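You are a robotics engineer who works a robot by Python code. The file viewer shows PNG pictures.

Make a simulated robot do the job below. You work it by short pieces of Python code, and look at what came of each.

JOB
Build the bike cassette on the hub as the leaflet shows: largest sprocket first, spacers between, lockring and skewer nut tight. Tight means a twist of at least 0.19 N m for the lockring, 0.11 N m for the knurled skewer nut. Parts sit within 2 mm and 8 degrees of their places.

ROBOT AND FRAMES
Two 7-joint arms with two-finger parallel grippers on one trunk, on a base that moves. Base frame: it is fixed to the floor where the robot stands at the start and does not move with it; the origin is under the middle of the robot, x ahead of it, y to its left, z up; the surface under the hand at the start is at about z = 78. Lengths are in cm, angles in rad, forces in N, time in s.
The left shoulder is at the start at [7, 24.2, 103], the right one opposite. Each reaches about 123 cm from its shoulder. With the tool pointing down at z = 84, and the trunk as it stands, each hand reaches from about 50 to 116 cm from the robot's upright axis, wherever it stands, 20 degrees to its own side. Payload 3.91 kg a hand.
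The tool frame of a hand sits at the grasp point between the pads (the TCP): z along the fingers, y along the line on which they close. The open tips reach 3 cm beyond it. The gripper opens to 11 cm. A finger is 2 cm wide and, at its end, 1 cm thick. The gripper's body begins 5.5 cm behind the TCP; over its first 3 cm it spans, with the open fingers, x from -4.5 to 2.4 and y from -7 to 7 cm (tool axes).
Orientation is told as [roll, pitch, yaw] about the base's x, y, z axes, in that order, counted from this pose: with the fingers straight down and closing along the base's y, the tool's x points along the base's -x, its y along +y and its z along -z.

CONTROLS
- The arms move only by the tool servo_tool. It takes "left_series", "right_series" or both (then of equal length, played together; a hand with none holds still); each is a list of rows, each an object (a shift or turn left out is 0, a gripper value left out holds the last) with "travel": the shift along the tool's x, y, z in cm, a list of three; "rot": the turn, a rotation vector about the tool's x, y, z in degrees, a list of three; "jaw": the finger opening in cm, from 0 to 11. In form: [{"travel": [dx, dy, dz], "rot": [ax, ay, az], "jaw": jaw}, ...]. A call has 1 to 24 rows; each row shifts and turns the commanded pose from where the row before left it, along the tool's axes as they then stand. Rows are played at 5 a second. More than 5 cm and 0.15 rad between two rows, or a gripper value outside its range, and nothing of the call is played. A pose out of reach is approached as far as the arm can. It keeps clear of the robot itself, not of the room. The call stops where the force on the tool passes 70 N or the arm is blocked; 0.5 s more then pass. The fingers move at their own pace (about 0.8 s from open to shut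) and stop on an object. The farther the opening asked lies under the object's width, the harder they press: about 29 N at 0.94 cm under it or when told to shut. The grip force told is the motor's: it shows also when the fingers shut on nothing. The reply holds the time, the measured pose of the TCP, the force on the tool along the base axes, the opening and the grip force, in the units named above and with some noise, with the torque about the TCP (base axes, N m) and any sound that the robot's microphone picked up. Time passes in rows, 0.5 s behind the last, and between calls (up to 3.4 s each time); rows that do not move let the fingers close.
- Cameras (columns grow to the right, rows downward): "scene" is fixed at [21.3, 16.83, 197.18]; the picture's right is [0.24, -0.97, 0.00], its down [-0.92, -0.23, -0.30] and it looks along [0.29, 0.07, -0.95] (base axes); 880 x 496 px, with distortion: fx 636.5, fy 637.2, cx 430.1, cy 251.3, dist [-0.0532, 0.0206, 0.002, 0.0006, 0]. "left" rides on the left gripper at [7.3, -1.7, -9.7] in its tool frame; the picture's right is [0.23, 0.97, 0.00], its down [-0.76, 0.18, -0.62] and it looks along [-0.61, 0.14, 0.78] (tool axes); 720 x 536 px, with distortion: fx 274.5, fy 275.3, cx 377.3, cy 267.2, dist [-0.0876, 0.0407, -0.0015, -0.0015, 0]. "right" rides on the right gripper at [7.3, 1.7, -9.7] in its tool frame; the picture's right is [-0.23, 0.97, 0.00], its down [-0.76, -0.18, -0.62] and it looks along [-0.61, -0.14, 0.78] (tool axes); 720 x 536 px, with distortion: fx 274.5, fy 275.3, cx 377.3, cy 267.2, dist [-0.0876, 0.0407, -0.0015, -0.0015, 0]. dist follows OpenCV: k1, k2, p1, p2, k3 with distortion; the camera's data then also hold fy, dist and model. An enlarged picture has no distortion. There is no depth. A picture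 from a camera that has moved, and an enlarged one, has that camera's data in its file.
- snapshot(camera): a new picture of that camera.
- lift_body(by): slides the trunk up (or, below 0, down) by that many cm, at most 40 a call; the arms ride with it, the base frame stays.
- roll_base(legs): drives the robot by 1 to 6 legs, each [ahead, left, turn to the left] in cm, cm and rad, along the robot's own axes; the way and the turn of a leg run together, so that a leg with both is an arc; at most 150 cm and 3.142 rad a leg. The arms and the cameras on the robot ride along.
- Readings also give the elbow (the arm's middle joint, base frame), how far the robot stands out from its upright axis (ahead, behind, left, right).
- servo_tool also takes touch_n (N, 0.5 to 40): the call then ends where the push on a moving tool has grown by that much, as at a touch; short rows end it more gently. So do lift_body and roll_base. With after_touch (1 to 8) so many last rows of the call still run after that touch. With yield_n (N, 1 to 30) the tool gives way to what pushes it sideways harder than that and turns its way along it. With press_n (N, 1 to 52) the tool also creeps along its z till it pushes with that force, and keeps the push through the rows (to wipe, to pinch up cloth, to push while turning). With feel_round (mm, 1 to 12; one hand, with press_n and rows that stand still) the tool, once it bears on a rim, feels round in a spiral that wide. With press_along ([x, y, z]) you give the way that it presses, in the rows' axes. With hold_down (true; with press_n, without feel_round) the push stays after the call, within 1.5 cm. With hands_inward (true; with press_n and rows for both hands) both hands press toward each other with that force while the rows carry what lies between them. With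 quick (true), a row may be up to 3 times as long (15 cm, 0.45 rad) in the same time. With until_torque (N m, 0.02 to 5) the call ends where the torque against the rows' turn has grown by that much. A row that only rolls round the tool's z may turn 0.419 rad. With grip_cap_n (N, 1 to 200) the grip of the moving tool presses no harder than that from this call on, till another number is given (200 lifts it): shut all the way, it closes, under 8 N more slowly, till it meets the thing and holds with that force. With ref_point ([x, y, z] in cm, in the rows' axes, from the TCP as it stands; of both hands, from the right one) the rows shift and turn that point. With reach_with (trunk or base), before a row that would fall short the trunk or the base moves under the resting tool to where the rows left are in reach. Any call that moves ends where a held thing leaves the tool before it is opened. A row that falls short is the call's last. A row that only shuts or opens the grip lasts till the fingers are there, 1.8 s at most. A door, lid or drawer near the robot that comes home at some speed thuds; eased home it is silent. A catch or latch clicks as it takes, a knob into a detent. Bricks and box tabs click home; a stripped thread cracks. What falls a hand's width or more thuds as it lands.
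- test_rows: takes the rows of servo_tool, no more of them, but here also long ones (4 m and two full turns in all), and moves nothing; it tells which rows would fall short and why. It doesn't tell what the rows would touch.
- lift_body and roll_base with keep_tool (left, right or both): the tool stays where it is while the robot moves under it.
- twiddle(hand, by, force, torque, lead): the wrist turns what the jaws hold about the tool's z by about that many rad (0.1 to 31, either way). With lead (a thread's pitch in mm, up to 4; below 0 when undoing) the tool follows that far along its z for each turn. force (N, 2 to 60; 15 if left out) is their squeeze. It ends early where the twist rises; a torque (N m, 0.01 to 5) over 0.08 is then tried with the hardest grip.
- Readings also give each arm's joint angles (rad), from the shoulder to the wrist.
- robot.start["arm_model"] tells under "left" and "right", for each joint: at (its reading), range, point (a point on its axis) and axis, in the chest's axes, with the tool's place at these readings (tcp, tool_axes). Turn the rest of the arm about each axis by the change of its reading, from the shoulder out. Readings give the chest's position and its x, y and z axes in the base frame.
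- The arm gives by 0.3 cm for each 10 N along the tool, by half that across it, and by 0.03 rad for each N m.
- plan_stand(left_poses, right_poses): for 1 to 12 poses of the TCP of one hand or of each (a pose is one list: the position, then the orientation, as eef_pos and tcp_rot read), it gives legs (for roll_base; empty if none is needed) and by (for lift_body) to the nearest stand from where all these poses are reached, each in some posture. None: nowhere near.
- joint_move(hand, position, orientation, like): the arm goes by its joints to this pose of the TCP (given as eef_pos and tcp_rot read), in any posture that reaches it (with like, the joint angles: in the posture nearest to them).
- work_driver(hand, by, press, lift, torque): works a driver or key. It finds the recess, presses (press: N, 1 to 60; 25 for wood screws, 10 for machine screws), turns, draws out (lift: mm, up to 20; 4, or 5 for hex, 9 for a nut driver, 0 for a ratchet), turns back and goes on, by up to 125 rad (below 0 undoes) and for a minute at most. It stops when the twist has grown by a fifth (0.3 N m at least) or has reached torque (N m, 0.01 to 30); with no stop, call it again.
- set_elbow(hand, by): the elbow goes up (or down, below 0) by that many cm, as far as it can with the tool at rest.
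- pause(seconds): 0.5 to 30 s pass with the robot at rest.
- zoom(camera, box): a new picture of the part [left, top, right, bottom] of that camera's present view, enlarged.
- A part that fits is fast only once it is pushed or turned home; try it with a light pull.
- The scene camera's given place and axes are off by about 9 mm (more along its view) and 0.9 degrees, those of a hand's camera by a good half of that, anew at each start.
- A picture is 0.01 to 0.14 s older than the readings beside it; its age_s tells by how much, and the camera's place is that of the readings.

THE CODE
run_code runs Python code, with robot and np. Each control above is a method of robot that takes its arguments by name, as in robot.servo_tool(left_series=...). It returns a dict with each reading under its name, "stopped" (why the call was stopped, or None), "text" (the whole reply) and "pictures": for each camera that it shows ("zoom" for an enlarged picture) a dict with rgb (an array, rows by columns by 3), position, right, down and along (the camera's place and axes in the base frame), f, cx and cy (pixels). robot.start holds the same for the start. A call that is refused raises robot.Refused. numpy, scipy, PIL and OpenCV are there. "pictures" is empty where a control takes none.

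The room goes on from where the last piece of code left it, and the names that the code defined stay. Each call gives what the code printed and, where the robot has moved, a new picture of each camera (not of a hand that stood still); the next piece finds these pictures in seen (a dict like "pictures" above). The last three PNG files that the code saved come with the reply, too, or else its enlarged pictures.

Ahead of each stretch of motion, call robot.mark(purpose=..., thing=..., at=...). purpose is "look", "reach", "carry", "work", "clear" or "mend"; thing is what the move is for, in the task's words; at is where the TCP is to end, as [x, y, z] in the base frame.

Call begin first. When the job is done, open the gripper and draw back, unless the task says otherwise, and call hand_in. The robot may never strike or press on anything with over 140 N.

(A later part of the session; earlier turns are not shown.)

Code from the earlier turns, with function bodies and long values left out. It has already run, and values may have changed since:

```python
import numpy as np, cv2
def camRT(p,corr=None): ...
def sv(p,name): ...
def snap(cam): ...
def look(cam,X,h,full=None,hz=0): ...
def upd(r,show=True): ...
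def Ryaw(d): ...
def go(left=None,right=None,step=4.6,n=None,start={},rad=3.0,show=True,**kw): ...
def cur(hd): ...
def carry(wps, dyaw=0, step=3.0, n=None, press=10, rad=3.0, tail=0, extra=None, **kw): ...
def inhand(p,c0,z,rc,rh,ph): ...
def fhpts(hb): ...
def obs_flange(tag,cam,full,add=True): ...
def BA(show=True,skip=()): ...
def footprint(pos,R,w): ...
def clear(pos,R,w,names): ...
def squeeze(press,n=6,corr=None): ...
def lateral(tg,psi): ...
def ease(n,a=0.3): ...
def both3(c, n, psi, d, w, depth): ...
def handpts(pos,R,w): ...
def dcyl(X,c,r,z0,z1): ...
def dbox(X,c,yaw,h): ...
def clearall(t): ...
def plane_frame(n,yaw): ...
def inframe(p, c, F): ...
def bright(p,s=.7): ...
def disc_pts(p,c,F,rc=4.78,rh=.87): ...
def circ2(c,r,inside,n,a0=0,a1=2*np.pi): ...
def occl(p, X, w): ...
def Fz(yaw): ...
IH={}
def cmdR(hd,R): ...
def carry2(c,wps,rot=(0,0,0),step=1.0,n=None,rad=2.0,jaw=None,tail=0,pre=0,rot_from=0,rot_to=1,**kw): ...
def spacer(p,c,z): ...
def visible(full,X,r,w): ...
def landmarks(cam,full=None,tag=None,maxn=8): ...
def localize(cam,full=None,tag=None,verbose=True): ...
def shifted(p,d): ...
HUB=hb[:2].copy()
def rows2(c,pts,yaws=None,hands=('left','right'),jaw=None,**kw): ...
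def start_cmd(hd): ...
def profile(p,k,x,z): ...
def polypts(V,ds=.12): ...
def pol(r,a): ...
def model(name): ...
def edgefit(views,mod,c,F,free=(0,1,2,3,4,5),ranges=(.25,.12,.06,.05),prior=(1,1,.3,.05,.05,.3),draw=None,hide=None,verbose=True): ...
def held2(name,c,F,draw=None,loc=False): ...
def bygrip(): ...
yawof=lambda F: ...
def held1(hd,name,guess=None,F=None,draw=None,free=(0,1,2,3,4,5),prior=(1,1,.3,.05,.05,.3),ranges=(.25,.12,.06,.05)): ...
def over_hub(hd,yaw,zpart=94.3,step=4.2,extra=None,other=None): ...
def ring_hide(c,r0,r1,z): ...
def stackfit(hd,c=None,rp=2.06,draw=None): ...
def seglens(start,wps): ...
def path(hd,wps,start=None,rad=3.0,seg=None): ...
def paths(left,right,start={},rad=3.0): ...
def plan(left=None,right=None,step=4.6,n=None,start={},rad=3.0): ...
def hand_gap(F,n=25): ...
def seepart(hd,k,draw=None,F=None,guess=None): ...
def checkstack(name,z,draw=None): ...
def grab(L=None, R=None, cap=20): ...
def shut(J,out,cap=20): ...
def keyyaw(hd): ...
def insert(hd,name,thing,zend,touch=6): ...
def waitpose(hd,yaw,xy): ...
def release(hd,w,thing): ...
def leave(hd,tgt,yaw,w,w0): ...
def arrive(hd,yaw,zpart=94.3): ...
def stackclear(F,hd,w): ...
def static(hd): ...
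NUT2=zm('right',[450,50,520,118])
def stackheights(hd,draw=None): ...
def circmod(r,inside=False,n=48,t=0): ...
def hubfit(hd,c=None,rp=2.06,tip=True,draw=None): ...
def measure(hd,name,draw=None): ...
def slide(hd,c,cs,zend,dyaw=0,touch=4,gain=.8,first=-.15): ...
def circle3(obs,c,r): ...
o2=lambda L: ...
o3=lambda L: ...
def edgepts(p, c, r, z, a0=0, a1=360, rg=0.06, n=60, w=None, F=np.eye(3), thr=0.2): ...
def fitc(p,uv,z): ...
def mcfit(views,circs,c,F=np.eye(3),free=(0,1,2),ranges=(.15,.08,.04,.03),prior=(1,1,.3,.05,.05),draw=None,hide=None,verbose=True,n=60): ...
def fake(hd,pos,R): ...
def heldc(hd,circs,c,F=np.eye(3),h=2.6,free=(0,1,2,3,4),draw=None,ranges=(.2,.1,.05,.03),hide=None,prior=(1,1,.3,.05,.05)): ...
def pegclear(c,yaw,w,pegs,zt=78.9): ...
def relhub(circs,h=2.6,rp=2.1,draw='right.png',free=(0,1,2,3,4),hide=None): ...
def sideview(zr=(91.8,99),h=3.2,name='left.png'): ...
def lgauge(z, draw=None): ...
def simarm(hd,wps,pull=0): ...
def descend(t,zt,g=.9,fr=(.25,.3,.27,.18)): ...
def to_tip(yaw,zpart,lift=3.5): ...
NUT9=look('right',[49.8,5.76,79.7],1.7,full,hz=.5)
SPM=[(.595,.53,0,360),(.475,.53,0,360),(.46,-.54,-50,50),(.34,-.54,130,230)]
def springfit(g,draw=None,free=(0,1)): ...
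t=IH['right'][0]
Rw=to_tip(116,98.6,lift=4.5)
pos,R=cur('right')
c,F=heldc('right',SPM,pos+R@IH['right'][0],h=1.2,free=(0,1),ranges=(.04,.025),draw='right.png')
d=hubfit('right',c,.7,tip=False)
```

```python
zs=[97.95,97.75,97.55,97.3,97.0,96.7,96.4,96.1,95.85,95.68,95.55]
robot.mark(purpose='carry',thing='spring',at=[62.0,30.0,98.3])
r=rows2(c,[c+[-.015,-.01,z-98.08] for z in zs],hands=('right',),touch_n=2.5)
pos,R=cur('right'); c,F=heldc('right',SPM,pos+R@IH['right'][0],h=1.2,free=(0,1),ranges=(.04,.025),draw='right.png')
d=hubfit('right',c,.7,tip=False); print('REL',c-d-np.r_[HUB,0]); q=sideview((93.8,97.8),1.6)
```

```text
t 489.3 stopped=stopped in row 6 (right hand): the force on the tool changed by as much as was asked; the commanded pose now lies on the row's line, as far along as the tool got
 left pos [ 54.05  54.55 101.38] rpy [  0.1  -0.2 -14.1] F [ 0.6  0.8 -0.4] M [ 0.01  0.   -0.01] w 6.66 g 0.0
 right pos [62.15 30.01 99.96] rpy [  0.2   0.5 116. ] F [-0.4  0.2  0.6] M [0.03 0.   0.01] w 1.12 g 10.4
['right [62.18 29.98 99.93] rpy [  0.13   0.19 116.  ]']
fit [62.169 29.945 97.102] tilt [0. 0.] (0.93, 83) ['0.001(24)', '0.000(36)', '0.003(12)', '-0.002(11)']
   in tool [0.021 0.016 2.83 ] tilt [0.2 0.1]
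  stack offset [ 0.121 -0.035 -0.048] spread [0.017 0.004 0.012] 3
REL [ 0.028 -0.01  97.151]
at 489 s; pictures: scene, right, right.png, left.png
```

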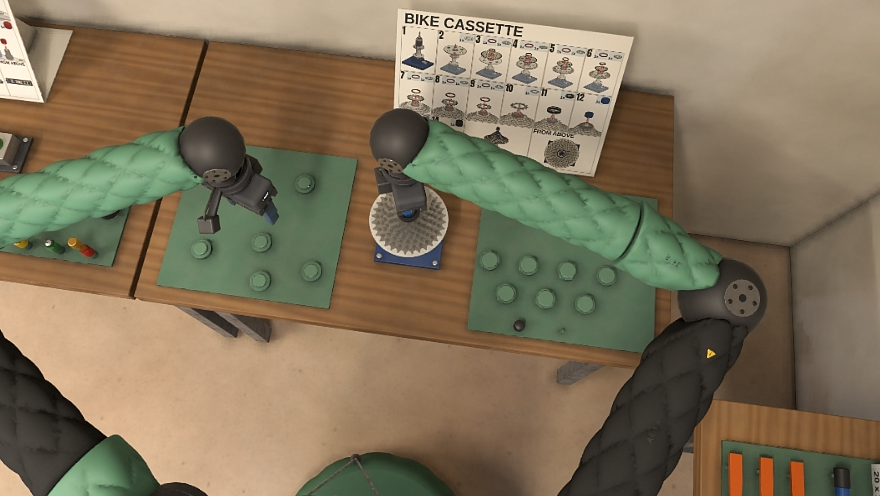

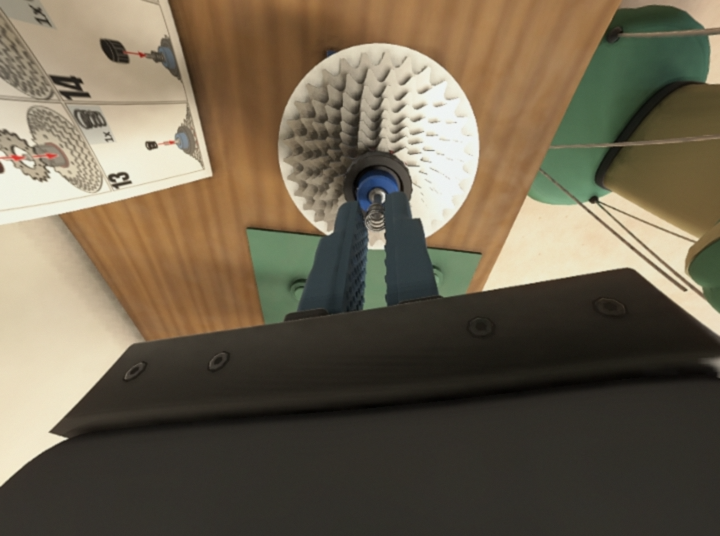

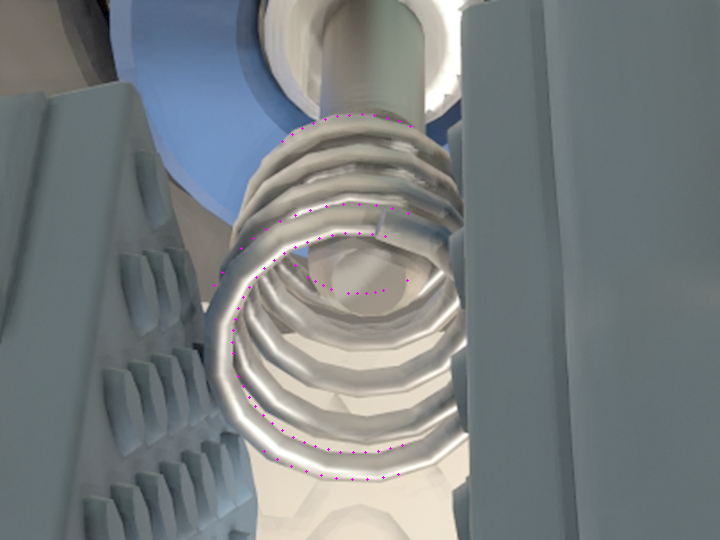

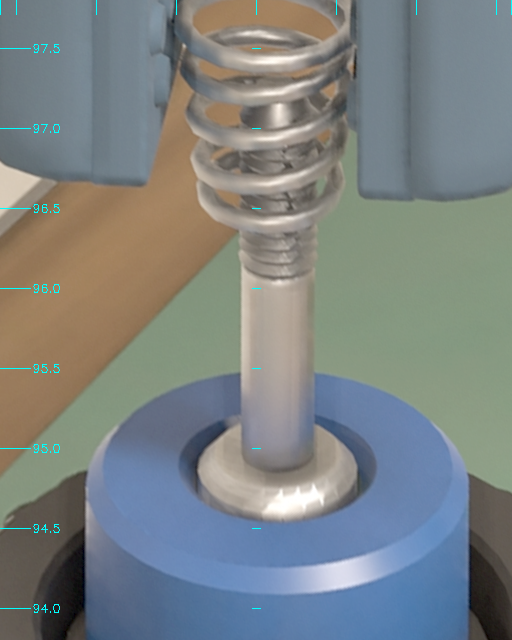

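```python
zs=[97.0,96.75,96.45,96.15,95.9,95.7,95.56]
r=rows2(c,[c+[-.04,-.015,z-97.12] for z in zs],hands=('right',),touch_n=4)
pos,R=cur('right'); c,F=heldc('right',SPM,pos+R@IH['right'][0],h=1.2,free=(0,1),ranges=(.04,.025),draw='right.png')
d=hubfit('right',c,.7,tip=False); print('REL',c-d-np.r_[HUB,0]); q=sideview((93.8,97.8),1.6)
```

```text
t 491.1 stopped=None
 left pos [ 54.04  54.54 101.38] rpy [  0.1  -0.2 -14.1] F [ 0.  -1.6  0.1] M [-0.02  0.    0.03] w 6.66 g 0.2
 right pos [62.02 29.99 98.25] rpy [  0.2   0.5 116. ] F [0.  0.3 0.3] M [-0.01 -0.01  0.  ] w 1.12 g 10.3
['right [62.11 30.01 98.39] rpy [  0.28   0.2  115.95]']
fit [62.093 29.979 95.557] tilt [0. 0.] (0.96, 73) ['-0.000(16)', '-0.002(34)', '-0.010(12)', '-0.000(11)']
   in tool [0.011 0.014 2.83 ] tilt [0.2 0.3]
  stack offset [ 0.061  0.028 -0.015] spread [0.018 0.008 0.023] 3
REL [ 0.012 -0.038 95.572]
at 491 s; pictures: scene, right, right.png, left.png
```

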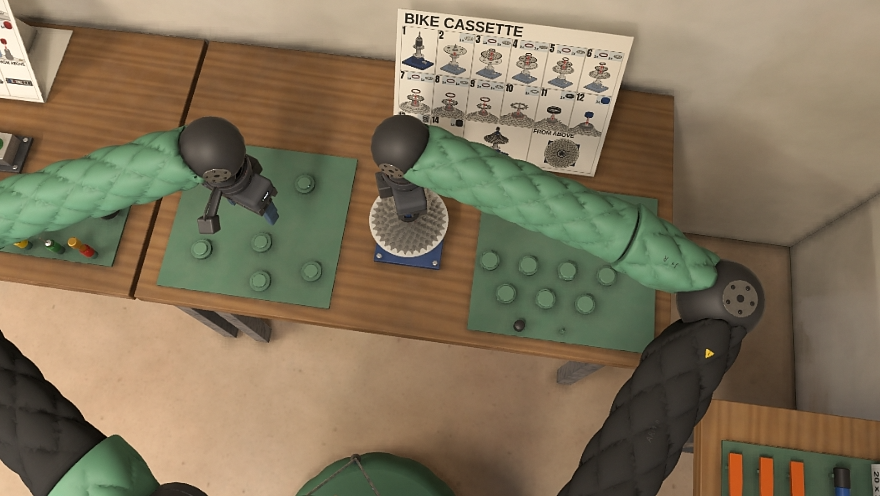

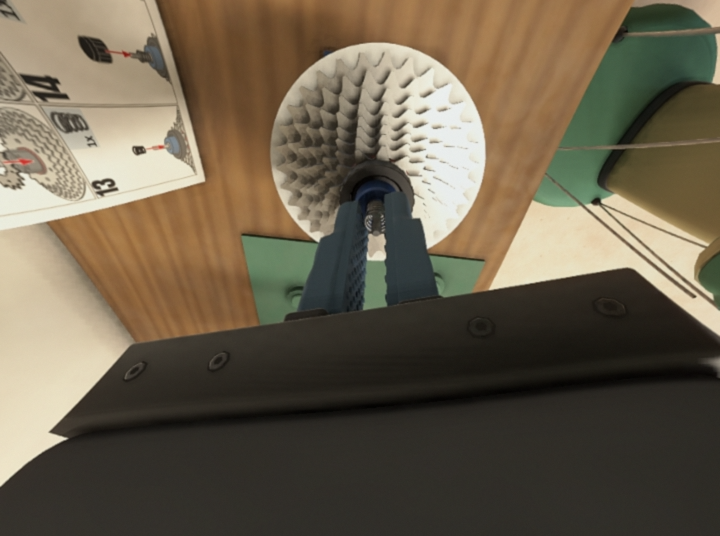

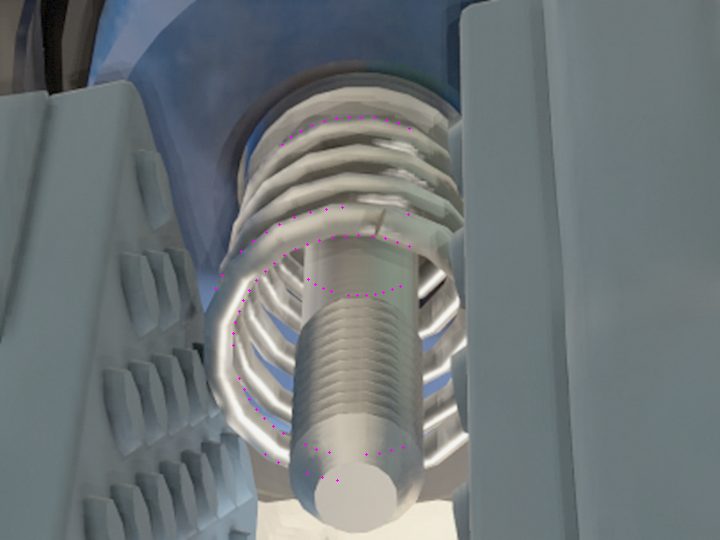

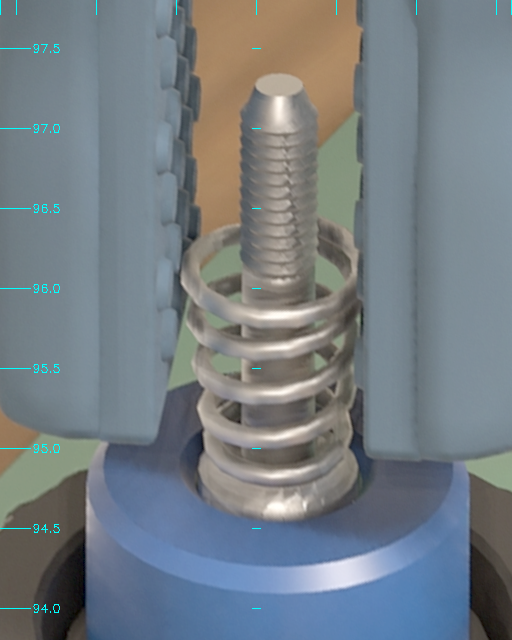

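```python
r=release('right',3.2,'spring'); q=sideview((93.8,97.8),1.6,'a.png')
pos,R=cur('right')
Rw=[([pos[0],pos[1],102.6],R,3.2),([53.0,12.0,99.0],Ryaw(118),4.2),([49.88,5.74,85.6],Ryaw(118),4.2)]
print(simarm('right',Rw)[-1].round(2), stackclear(paths(None,Rw),'right',4.2))
robot.mark(purpose='reach',thing='knurled skewer nut',at=[49.9,5.7,85.6])
r=go(right=Rw)
full=snap('right'); NUT10=look('right',[49.88,5.74,79.7],1.6,full,hz=.5); sv((255*(NUT10['rgb']/255.)**.5).astype(np.uint8),'b.png'); q=sideview((93.8,97.8),1.6)
```

```text
[ 35.36 -42.12 102.36   1.54   0.98  -1.5    2.33   1.59  -1.61  -0.71] 5.7
rows 12
t 494.9 stopped=None
 left pos [ 54.05  54.48 101.4 ] rpy [  0.1  -0.2 -14.1] F [ 0.6 -0.4  0.2] M [-0.01  0.04  0.01] w 6.66 g 0.1
 right pos [49.77  5.84 85.79] rpy [ -0.1   0.2 118.3] F [-0.8  0.  -0.1] M [ 0.02  0.01 -0.02] w 4.21 g 0.0
at 495 s; pictures: scene, right, a.png, b.png, left.png
```

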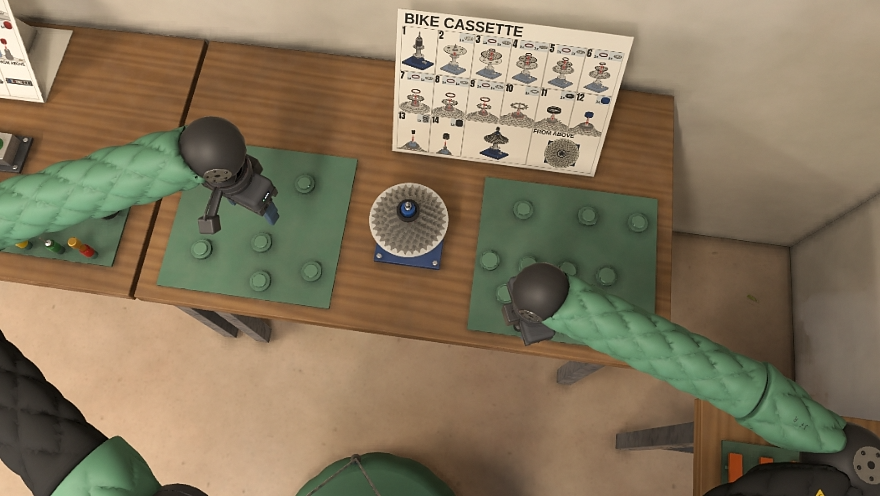

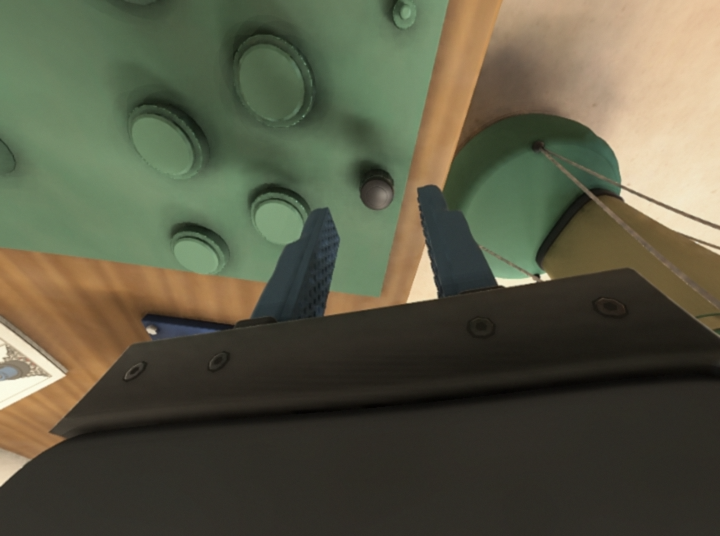

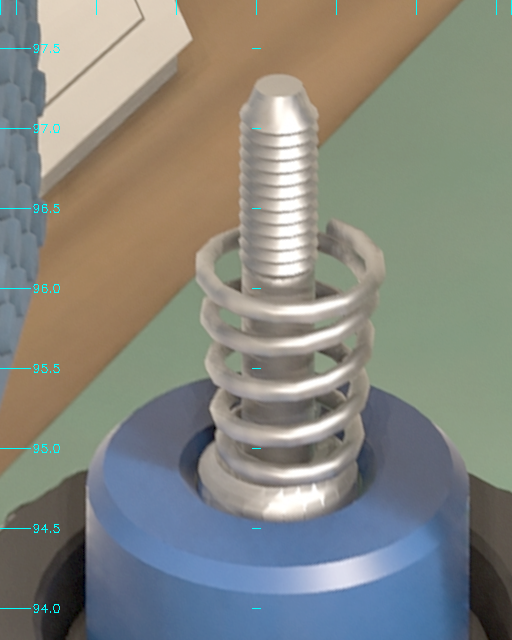

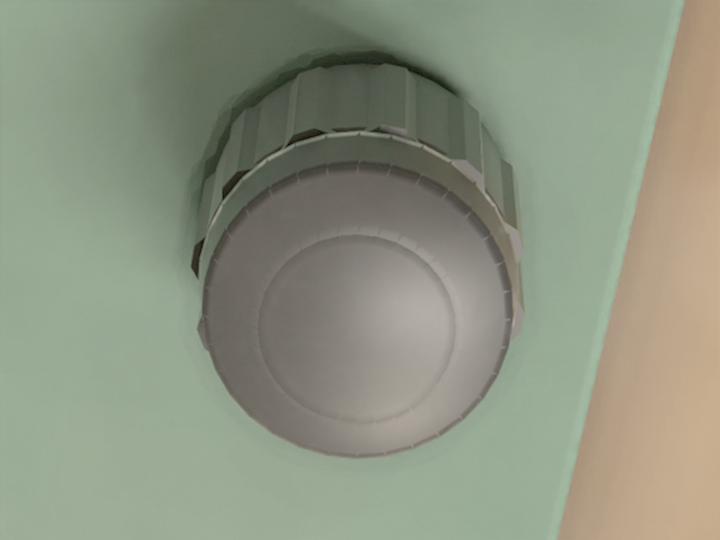

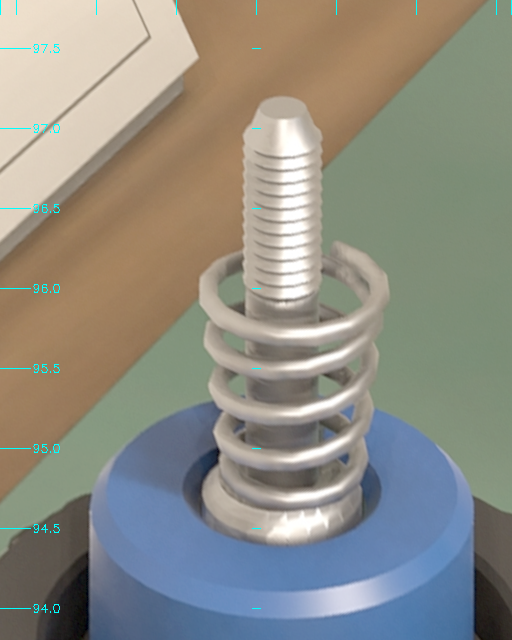

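```python
p=NUT10
te=[(203,315),(513,315),(358,457),(250,420),(466,420),(215,372),(501,372),(358,161),(245,205),(470,205)]
de=[(259,327),(456,327),(357,235),(357,421),(288,260),(427,260),(288,394),(427,394)]
kt=[(358,131),(285,150),(430,147),(225,203),(490,200),(206,245)]
bo=[(358,64),(275,91),(440,84),(222,145),(497,145)]
for z in(80.3,80.4,80.5,80.6): print(z,fitc(p,te,z),fitc(p,de,z))
for z in(79.8,79.9,80.0): print(z,fitc(p,kt,z))
for z in(78.7,78.8): print(z,fitc(p,bo,z))
print(camRT(p)[1])
sv((255*(NUT9['rgb']/255.)**.5).astype(np.uint8),'a.png'); sv((255*(NUT2['rgb']/255.)**.5).astype(np.uint8),'b.png')
```

```text
80.3 (array([49.869,  5.701,  0.971]), np.float64(0.0069)) (array([49.846,  5.792,  0.614]), np.float64(0.0024))
80.4 (array([49.878,  5.659,  0.964]), np.float64(0.0068)) (array([49.856,  5.749,  0.61 ]), np.float64(0.0024))
80.5 (array([49.888,  5.617,  0.958]), np.float64(0.0068)) (array([49.865,  5.706,  0.606]), np.float64(0.0023))
80.6 (array([49.898,  5.574,  0.951]), np.float64(0.0068)) (array([49.875,  5.663,  0.601]), np.float64(0.0023))
79.8 (array([49.859,  5.73 ,  0.998]), np.float64(0.0033))
79.9 (array([49.869,  5.689,  0.992]), np.float64(0.0033))
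80.0 (array([49.878,  5.648,  0.985]), np.float64(0.0033))
78.7 (array([49.868,  5.727,  1.036]), np.float64(0.0052))
78.8 (array([49.876,  5.689,  1.03 ]), np.float64(0.0052))
[51.328 -0.662 95.317]
at 495 s; pictures: a.png, b.png
```

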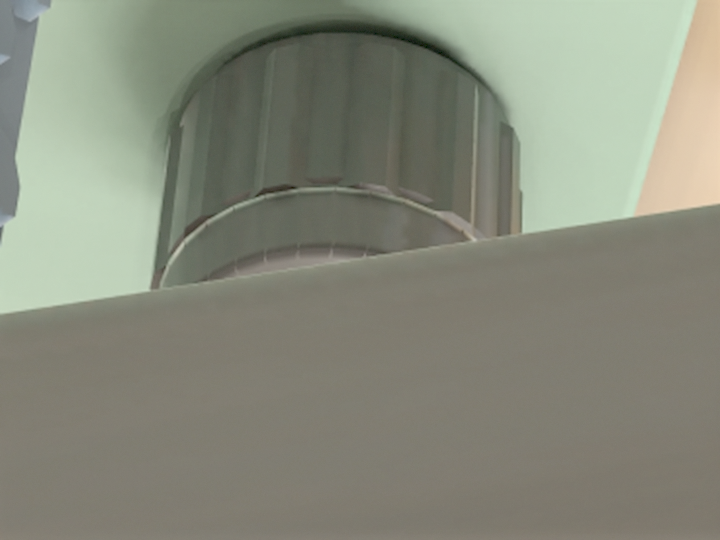

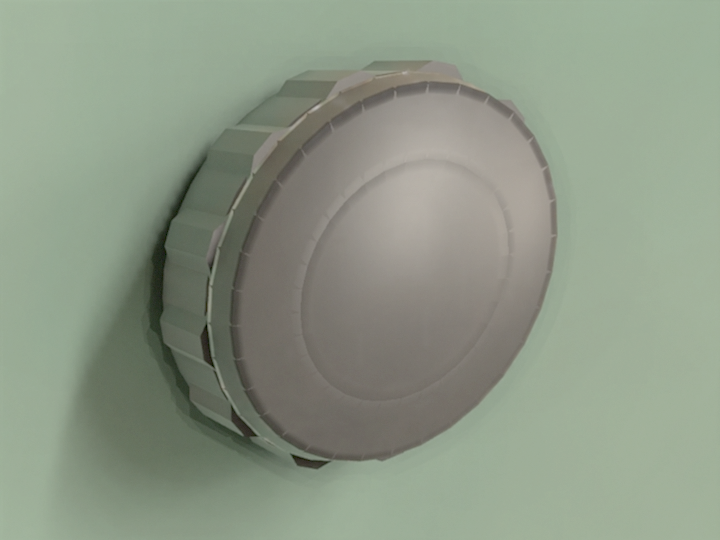

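```python
NTM=[(.97,.8,0,360),(.605,1.01,0,360),(.995,.37,-70,70),(1.02,-.76,-50,50)]
c,F=heldc('right',NTM,[49.87,5.70,79.5],h=1.7,free=(0,1,2),ranges=(.06,.04,.025),prior=(1,1,.05,.05,.05)); t=IH['right'][0]
robot.mark(purpose='reach',thing='knurled skewer nut',at=[49.9,5.7,82.0])
r=descend(t,2.52,g=.75,fr=(.17,.25,.25,.2,.13))
c,F=heldc('right',NTM,c,h=1.7,free=(0,1,2),ranges=(.2,.1,.05,.025),draw='a.png',prior=(1,1,.05,.05,.05)); t=IH['right'][0]
if abs(t[0])<.16 and abs(t[1])<.13 and abs(t[2]-2.48)<.2 and mcfit.q[0]>.8 and mcfit.q[1]>100:
    r=upd(robot.servo_tool(right_series=[{'jaw':1.0},{'travel':[0,0,0]}],grip_cap_n=25))
    c,F=heldc('right',NTM,c,h=1.7,free=(0,1,2),ranges=(.2,.1,.05,.025),draw='right.png',prior=(1,1,.05,.05,.05))
else: print('NOT CLOSED')
```

```text
fit [49.873  5.703 79.494] tilt [0. 0.] (0.95, 152) ['-0.004(60)', '-0.001(58)', '0.002(23)', '0.005(11)']
   in tool [-0.047 -0.012  6.373] tilt [ 0.1 -0.2]
t 496.8 stopped=None
 left pos [ 54.05  54.48 101.4 ] rpy [  0.1  -0.2 -14.1] F [-0.5 -0.1  0.7] M [0.03 0.   0.04] w 6.66 g 0.0
 right pos [49.76  5.79 81.75] rpy [ -0.1   0.2 118.3] F [-0.6  0.   0.7] M [0.03 0.02 0.01] w 4.21 g 0.2
fit [49.886  5.752 79.492] tilt [0. 0.] (0.98, 154) ['-0.006(60)', '0.001(60)', '-0.000(21)', '0.011(13)']
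   in tool [ 0.026 -0.004  2.284] tilt [ 0.1 -0.2]
t 498.0 stopped=None
 left pos [ 54.05  54.48 101.4 ] rpy [  0.1  -0.2 -14.1] F [-0.7 -0.1 -0.5] M [-0.03  0.02  0.01] w 6.66 g 0.0
 right pos [49.89  5.92 81.74] rpy [  0.2   0.2 118.3] F [-0.2 -0.4  0.3] M [ 0.01 -0.02 -0.01] w 1.92 g 22.7
fit [49.981  5.788 79.5  ] tilt [0. 0.] (0.97, 123) ['-0.004(37)', '0.002(60)', '0.000(18)', '0.018(8)']
   in tool [ 0.038 -0.019  2.273] tilt [0.1 0.2]
at 498 s; pictures: scene, right, a.png, right.png
```

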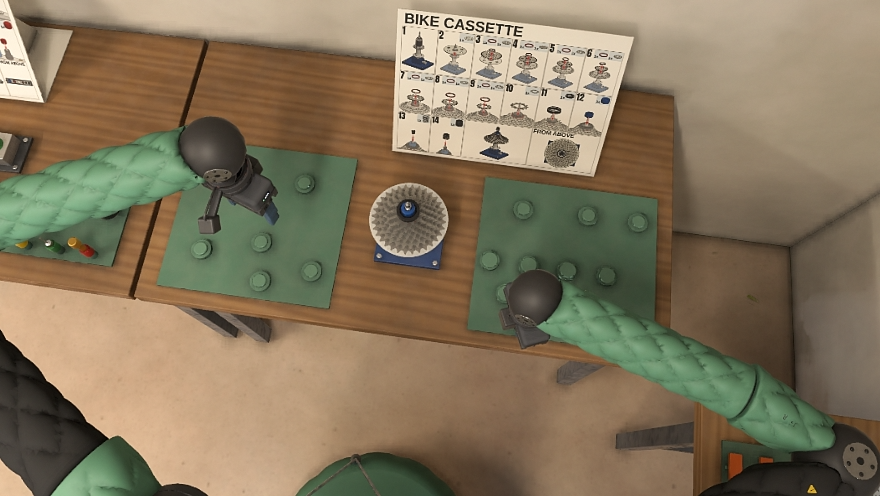

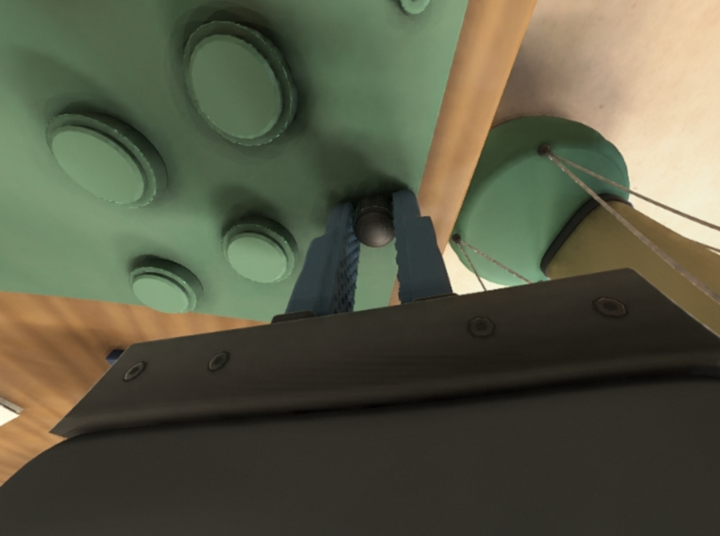

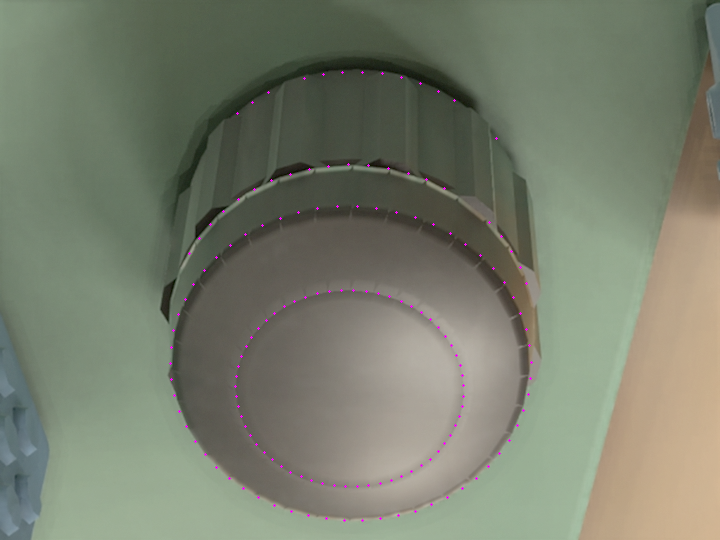

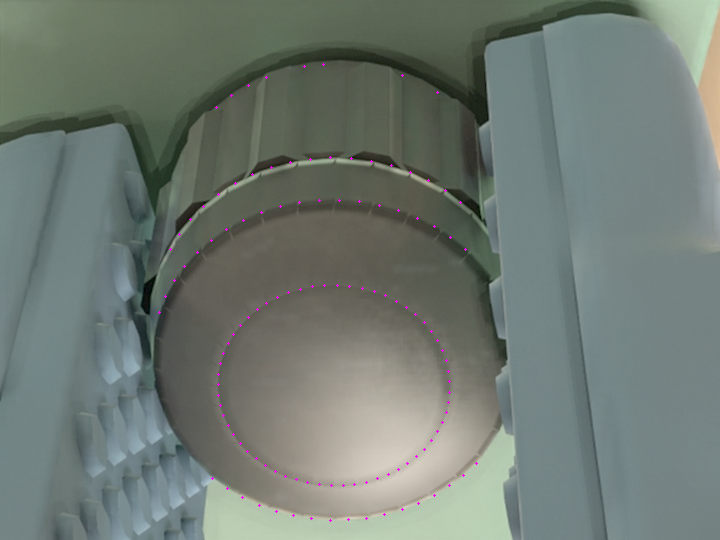

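```python
Rw=to_tip(118,98.85,lift=4.5); Rw[-1]=(Rw[-1][0]+[.12,.04,0],Rw[-1][1]); print(stackclear(paths(None,Rw,rad=2.5),'right',2.0))
robot.mark(purpose='carry',thing='knurled skewer nut',at=[62.0,30.0,101.1])
r=go(right=Rw,rad=2.5,step=3.8)
def nutrel(draw='right.png'):
    pos,R=cur('right'); c,F=heldc('right',NTM,pos+R@IH['right'][0],R@IH['right'][1],h=1.7,free=(0,1,2),ranges=(.06,.04,.025),draw=draw,prior=(1,1,.03,.05,.05))
    d=hubfit('right',c,1.1,tip=False); rel=c-d-np.r_[HUB,0]; print('REL',rel.round(3)); return c,F,rel
c,F,rel=nutrel(); q=sideview((95.6,100.0),1.8)
```

```text
6.5
rows 14
t 501.9 stopped=None
 left pos [ 54.05  54.53 101.38] rpy [  0.1  -0.2 -14.1] F [ 0.  -0.8  0.1] M [0.02 0.   0.  ] w 6.66 g 0.0
 right pos [ 61.92  29.89 101.05] rpy [ -0.3  -0.1 117.9] F [ 0.6 -0.1 -0.1] M [ 0.01 -0.04  0.01] w 1.92 g 22.4
fit [62.048 30.06  98.811] tilt [-0.3 -0.6] (0.99, 120) ['-0.003(37)', '0.000(52)', '-0.001(18)', '0.011(13)']
   in tool [ 0.042 -0.018  2.273] tilt [0.1 0.2]
  stack offset [ 0.074  0.163 -0.065] spread [0.016 0.006 0.028] 3
REL [-0.045 -0.093 98.875]
at 502 s; pictures: scene, right, right.png, left.png
```

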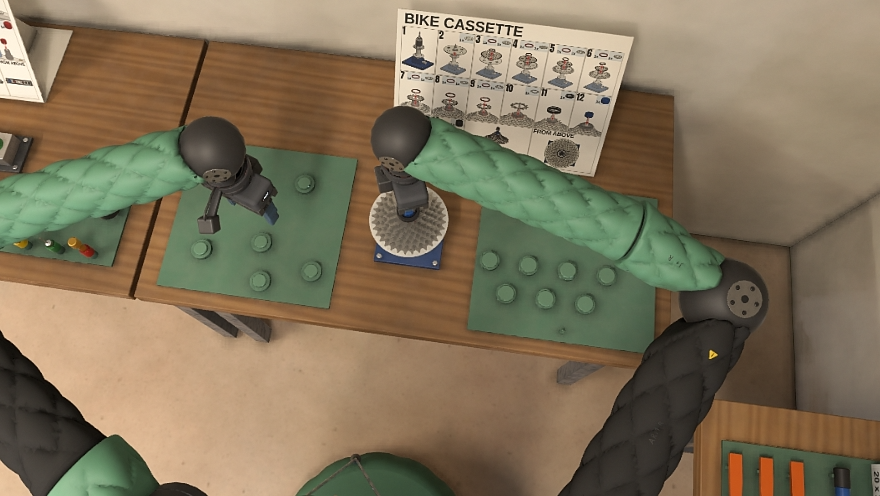

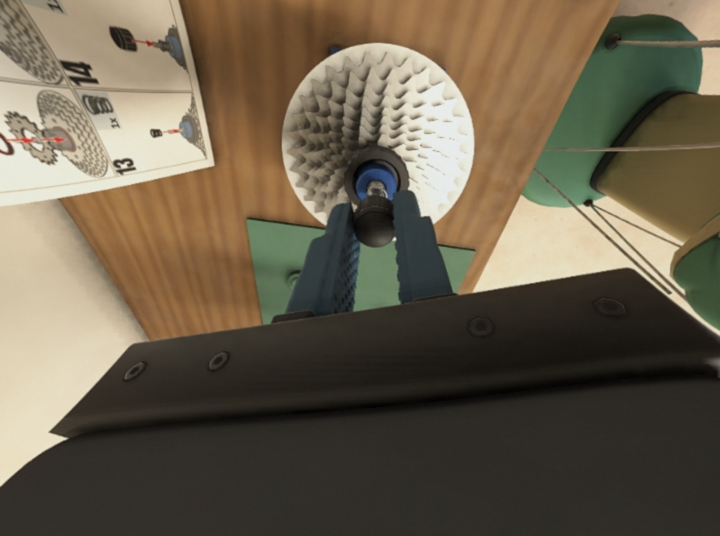

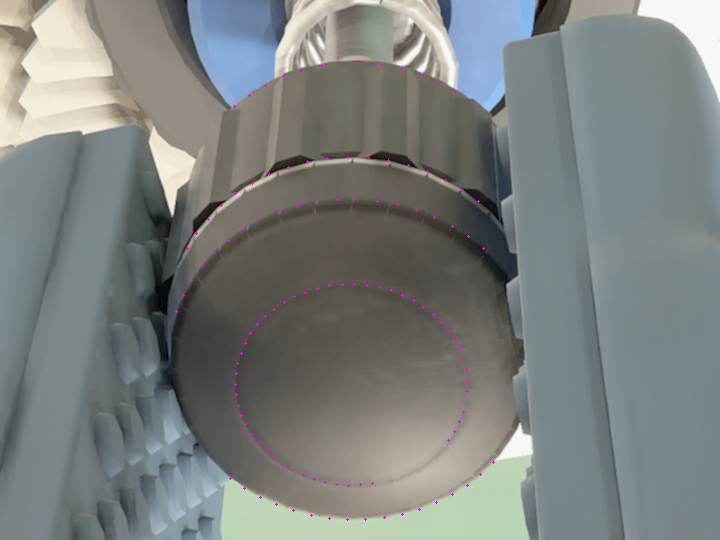

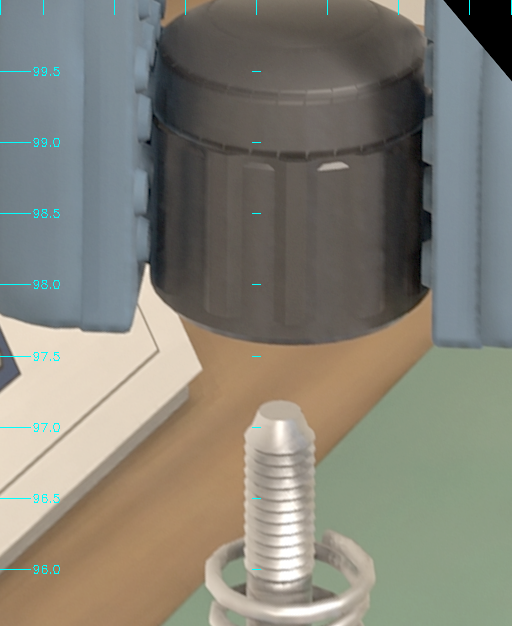

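```python
r=rows2(c,[c-np.r_[.8*rel[:2],.25],c-np.r_[.8*rel[:2],.55]],hands=('right',),touch_n=4)
c,F,rel=nutrel(); q=sideview((95.2,99.6),1.8)
```

```text
t 502.7 stopped=None
 left pos [ 54.06  54.53 101.38] rpy [  0.1  -0.2 -14.1] F [ 0.6 -0.5  0.1] M [-0.01  0.03  0.  ] w 6.66 g 0.1
 right pos [ 62.14  30.11 100.62] rpy [ -0.3  -0.1 117.8] F [ 0.9  0.5 -0.2] M [ 0.    0.   -0.01] w 1.92 g 22.6
['right [ 62.12  30.14 100.59] rpy [ -0.24  -0.18 117.77]']
fit [62.16  30.122 98.318] tilt [-0.2 -0.4] (1.0, 121) ['-0.003(37)', '0.000(53)', '-0.002(18)', '0.011(13)']
   in tool [ 0.042 -0.017  2.272] tilt [0.1 0.2]
  stack offset [ 0.096  0.04  -0.066] spread [0.018 0.006 0.018] 3
REL [ 0.044  0.092 98.383]
at 503 s; pictures: scene, right, right.png, left.png
```

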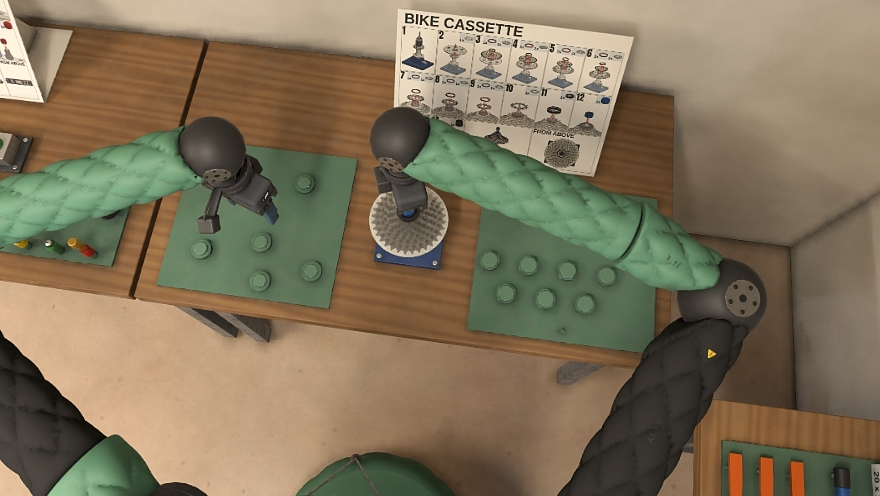

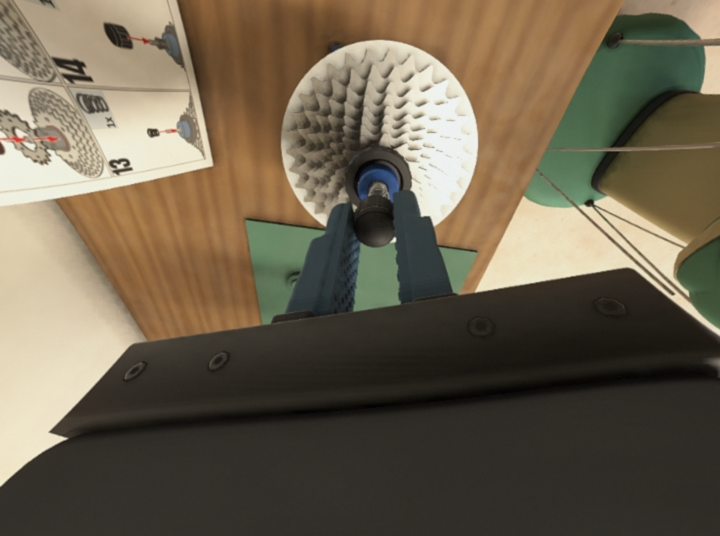

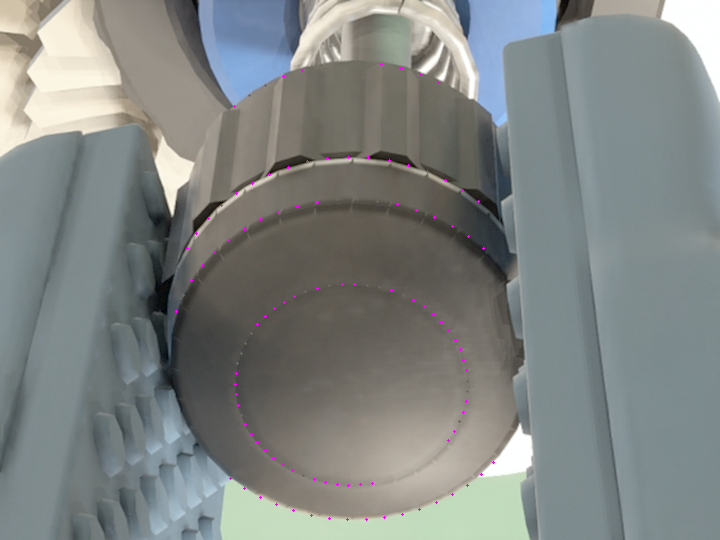

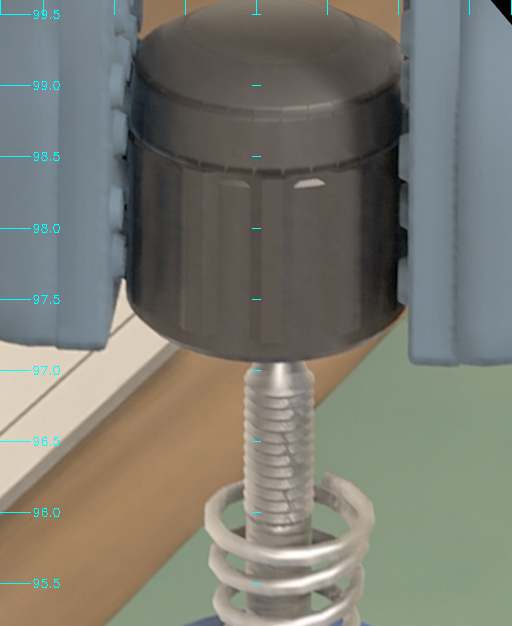

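```python
r=rows2(c,[c-np.r_[.032,.068,z] for z in(.08,.2,.32,.44,.55,.66,.77,.88,.99,1.1)],hands=('right',),touch_n=3.5)
c,F,rel=nutrel(); q=sideview((94.8,99.2),1.8)
```

```text
t 504.5 stopped=stopped in row 7 (right hand): the force on the tool changed by as much as was asked; the commanded pose now lies on the row's line, as far along as the tool got
 left pos [ 54.05  54.54 101.37] rpy [  0.1  -0.2 -14.1] F [ 0.3 -0.9 -0.4] M [-0.02  0.    0.01] w 6.66 g 0.1
 right pos [ 62.08  29.83 100.13] rpy [ -0.3  -0.2 117.9] F [-1.1  1.5  2. ] M [ 0.05  0.05 -0.03] w 1.92 g 22.9
['right [ 62.08  29.86 100.18] rpy [ -0.23  -0.29 117.79]']
fit [62.116 29.852 97.91 ] tilt [-0.2 -0.5] (0.97, 118) ['-0.005(37)', '-0.002(52)', '-0.001(18)', '0.015(11)']
   in tool [ 0.041 -0.019  2.273] tilt [0.1 0.2]
  stack offset [ 0.061 -0.065  0.055] spread [0.018 0.006 0.022] 3
REL [ 0.035 -0.073 97.855]
at 505 s; pictures: scene, right, right.png, left.png
```

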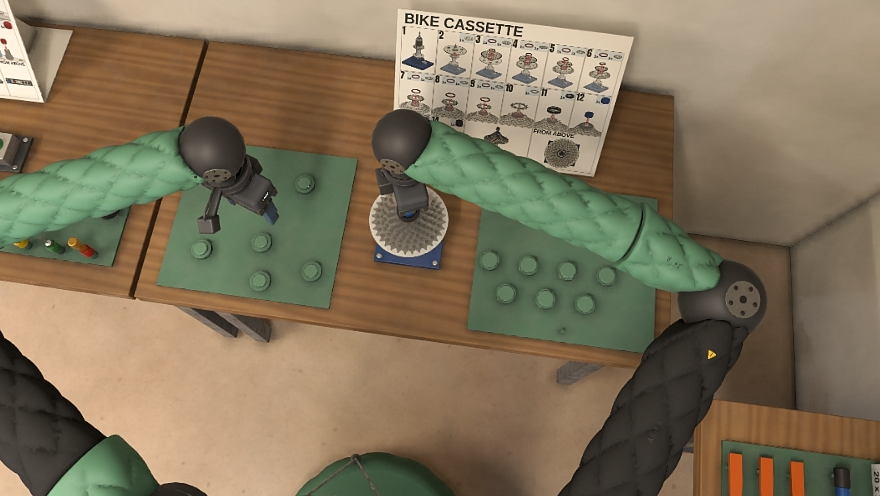

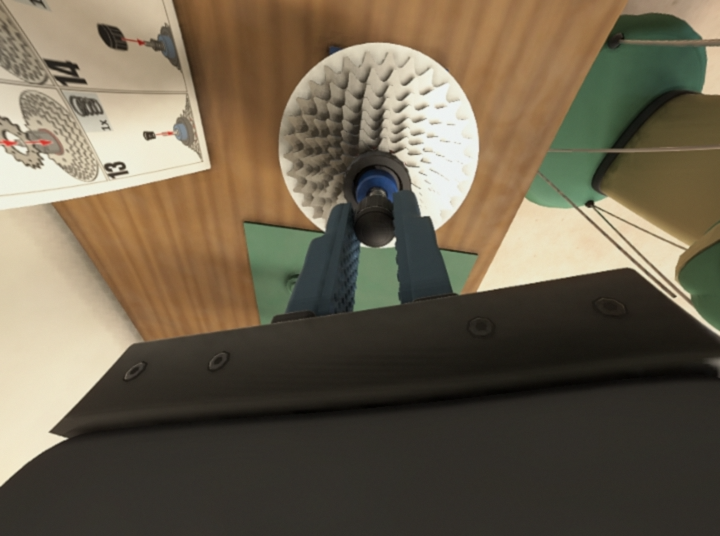

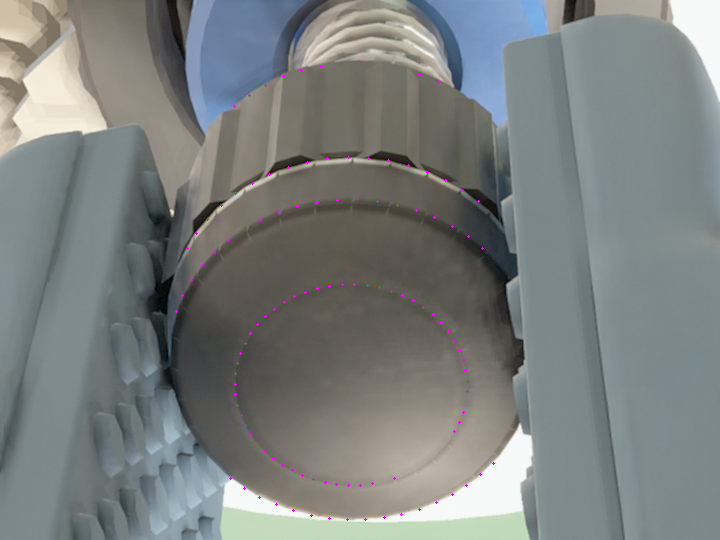

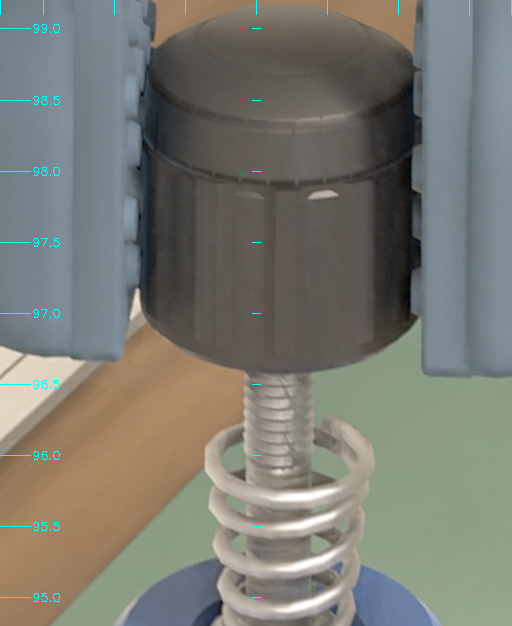

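```python
pos,R=cur('right'); tv=(R.T@np.array([-.035,.065,0])).round(3).tolist()
robot.mark(purpose='work',thing='knurled skewer nut',at=[62.0,30.0,100.0])
r=upd(robot.servo_tool(right_series=[{'travel':tv},{'travel':[0,0,0]}]+[{'rot':[0,0,a]} for a in(8,16,20,20,20,20,20,20,20,12)],press_n=5,until_torque=.1)); print(r.get('heard'),r['right_joint angles'])
c,F,rel=nutrel(); q=sideview((94.8,99.2),1.8)
```

```text
t 507.8 stopped=None
 left pos [ 54.06  54.54 101.38] rpy [  0.1  -0.2 -14.1] F [ 0.1  0.1 -0.3] M [-0.03  0.01 -0.02] w 6.66 g 0.0
 right pos [61.98 29.97 99.36] rpy [  0.1  -0.1 -58.4] F [ 2.6 -3.2  3.3] M [-0.07 -0.07  0.01] w 1.92 g 22.1
None [1.819, 0.447, -1.552, 1.874, 1.81, -1.62, 2.461]
fit [62.107 29.989 97.267] tilt [-0.2  0.3] (0.96, 112) ['-0.008(35)', '-0.001(54)', '-0.004(15)', '0.016(8)']
   in tool [ 0.019 -0.016  2.278] tilt [0.1 0.2]
  stack offset [0.1   0.017 0.033] spread [0.017 0.018 0.02 ] 3
REL [-0.013 -0.017 97.234]
at 508 s; pictures: scene, right, right.png, left.png
```

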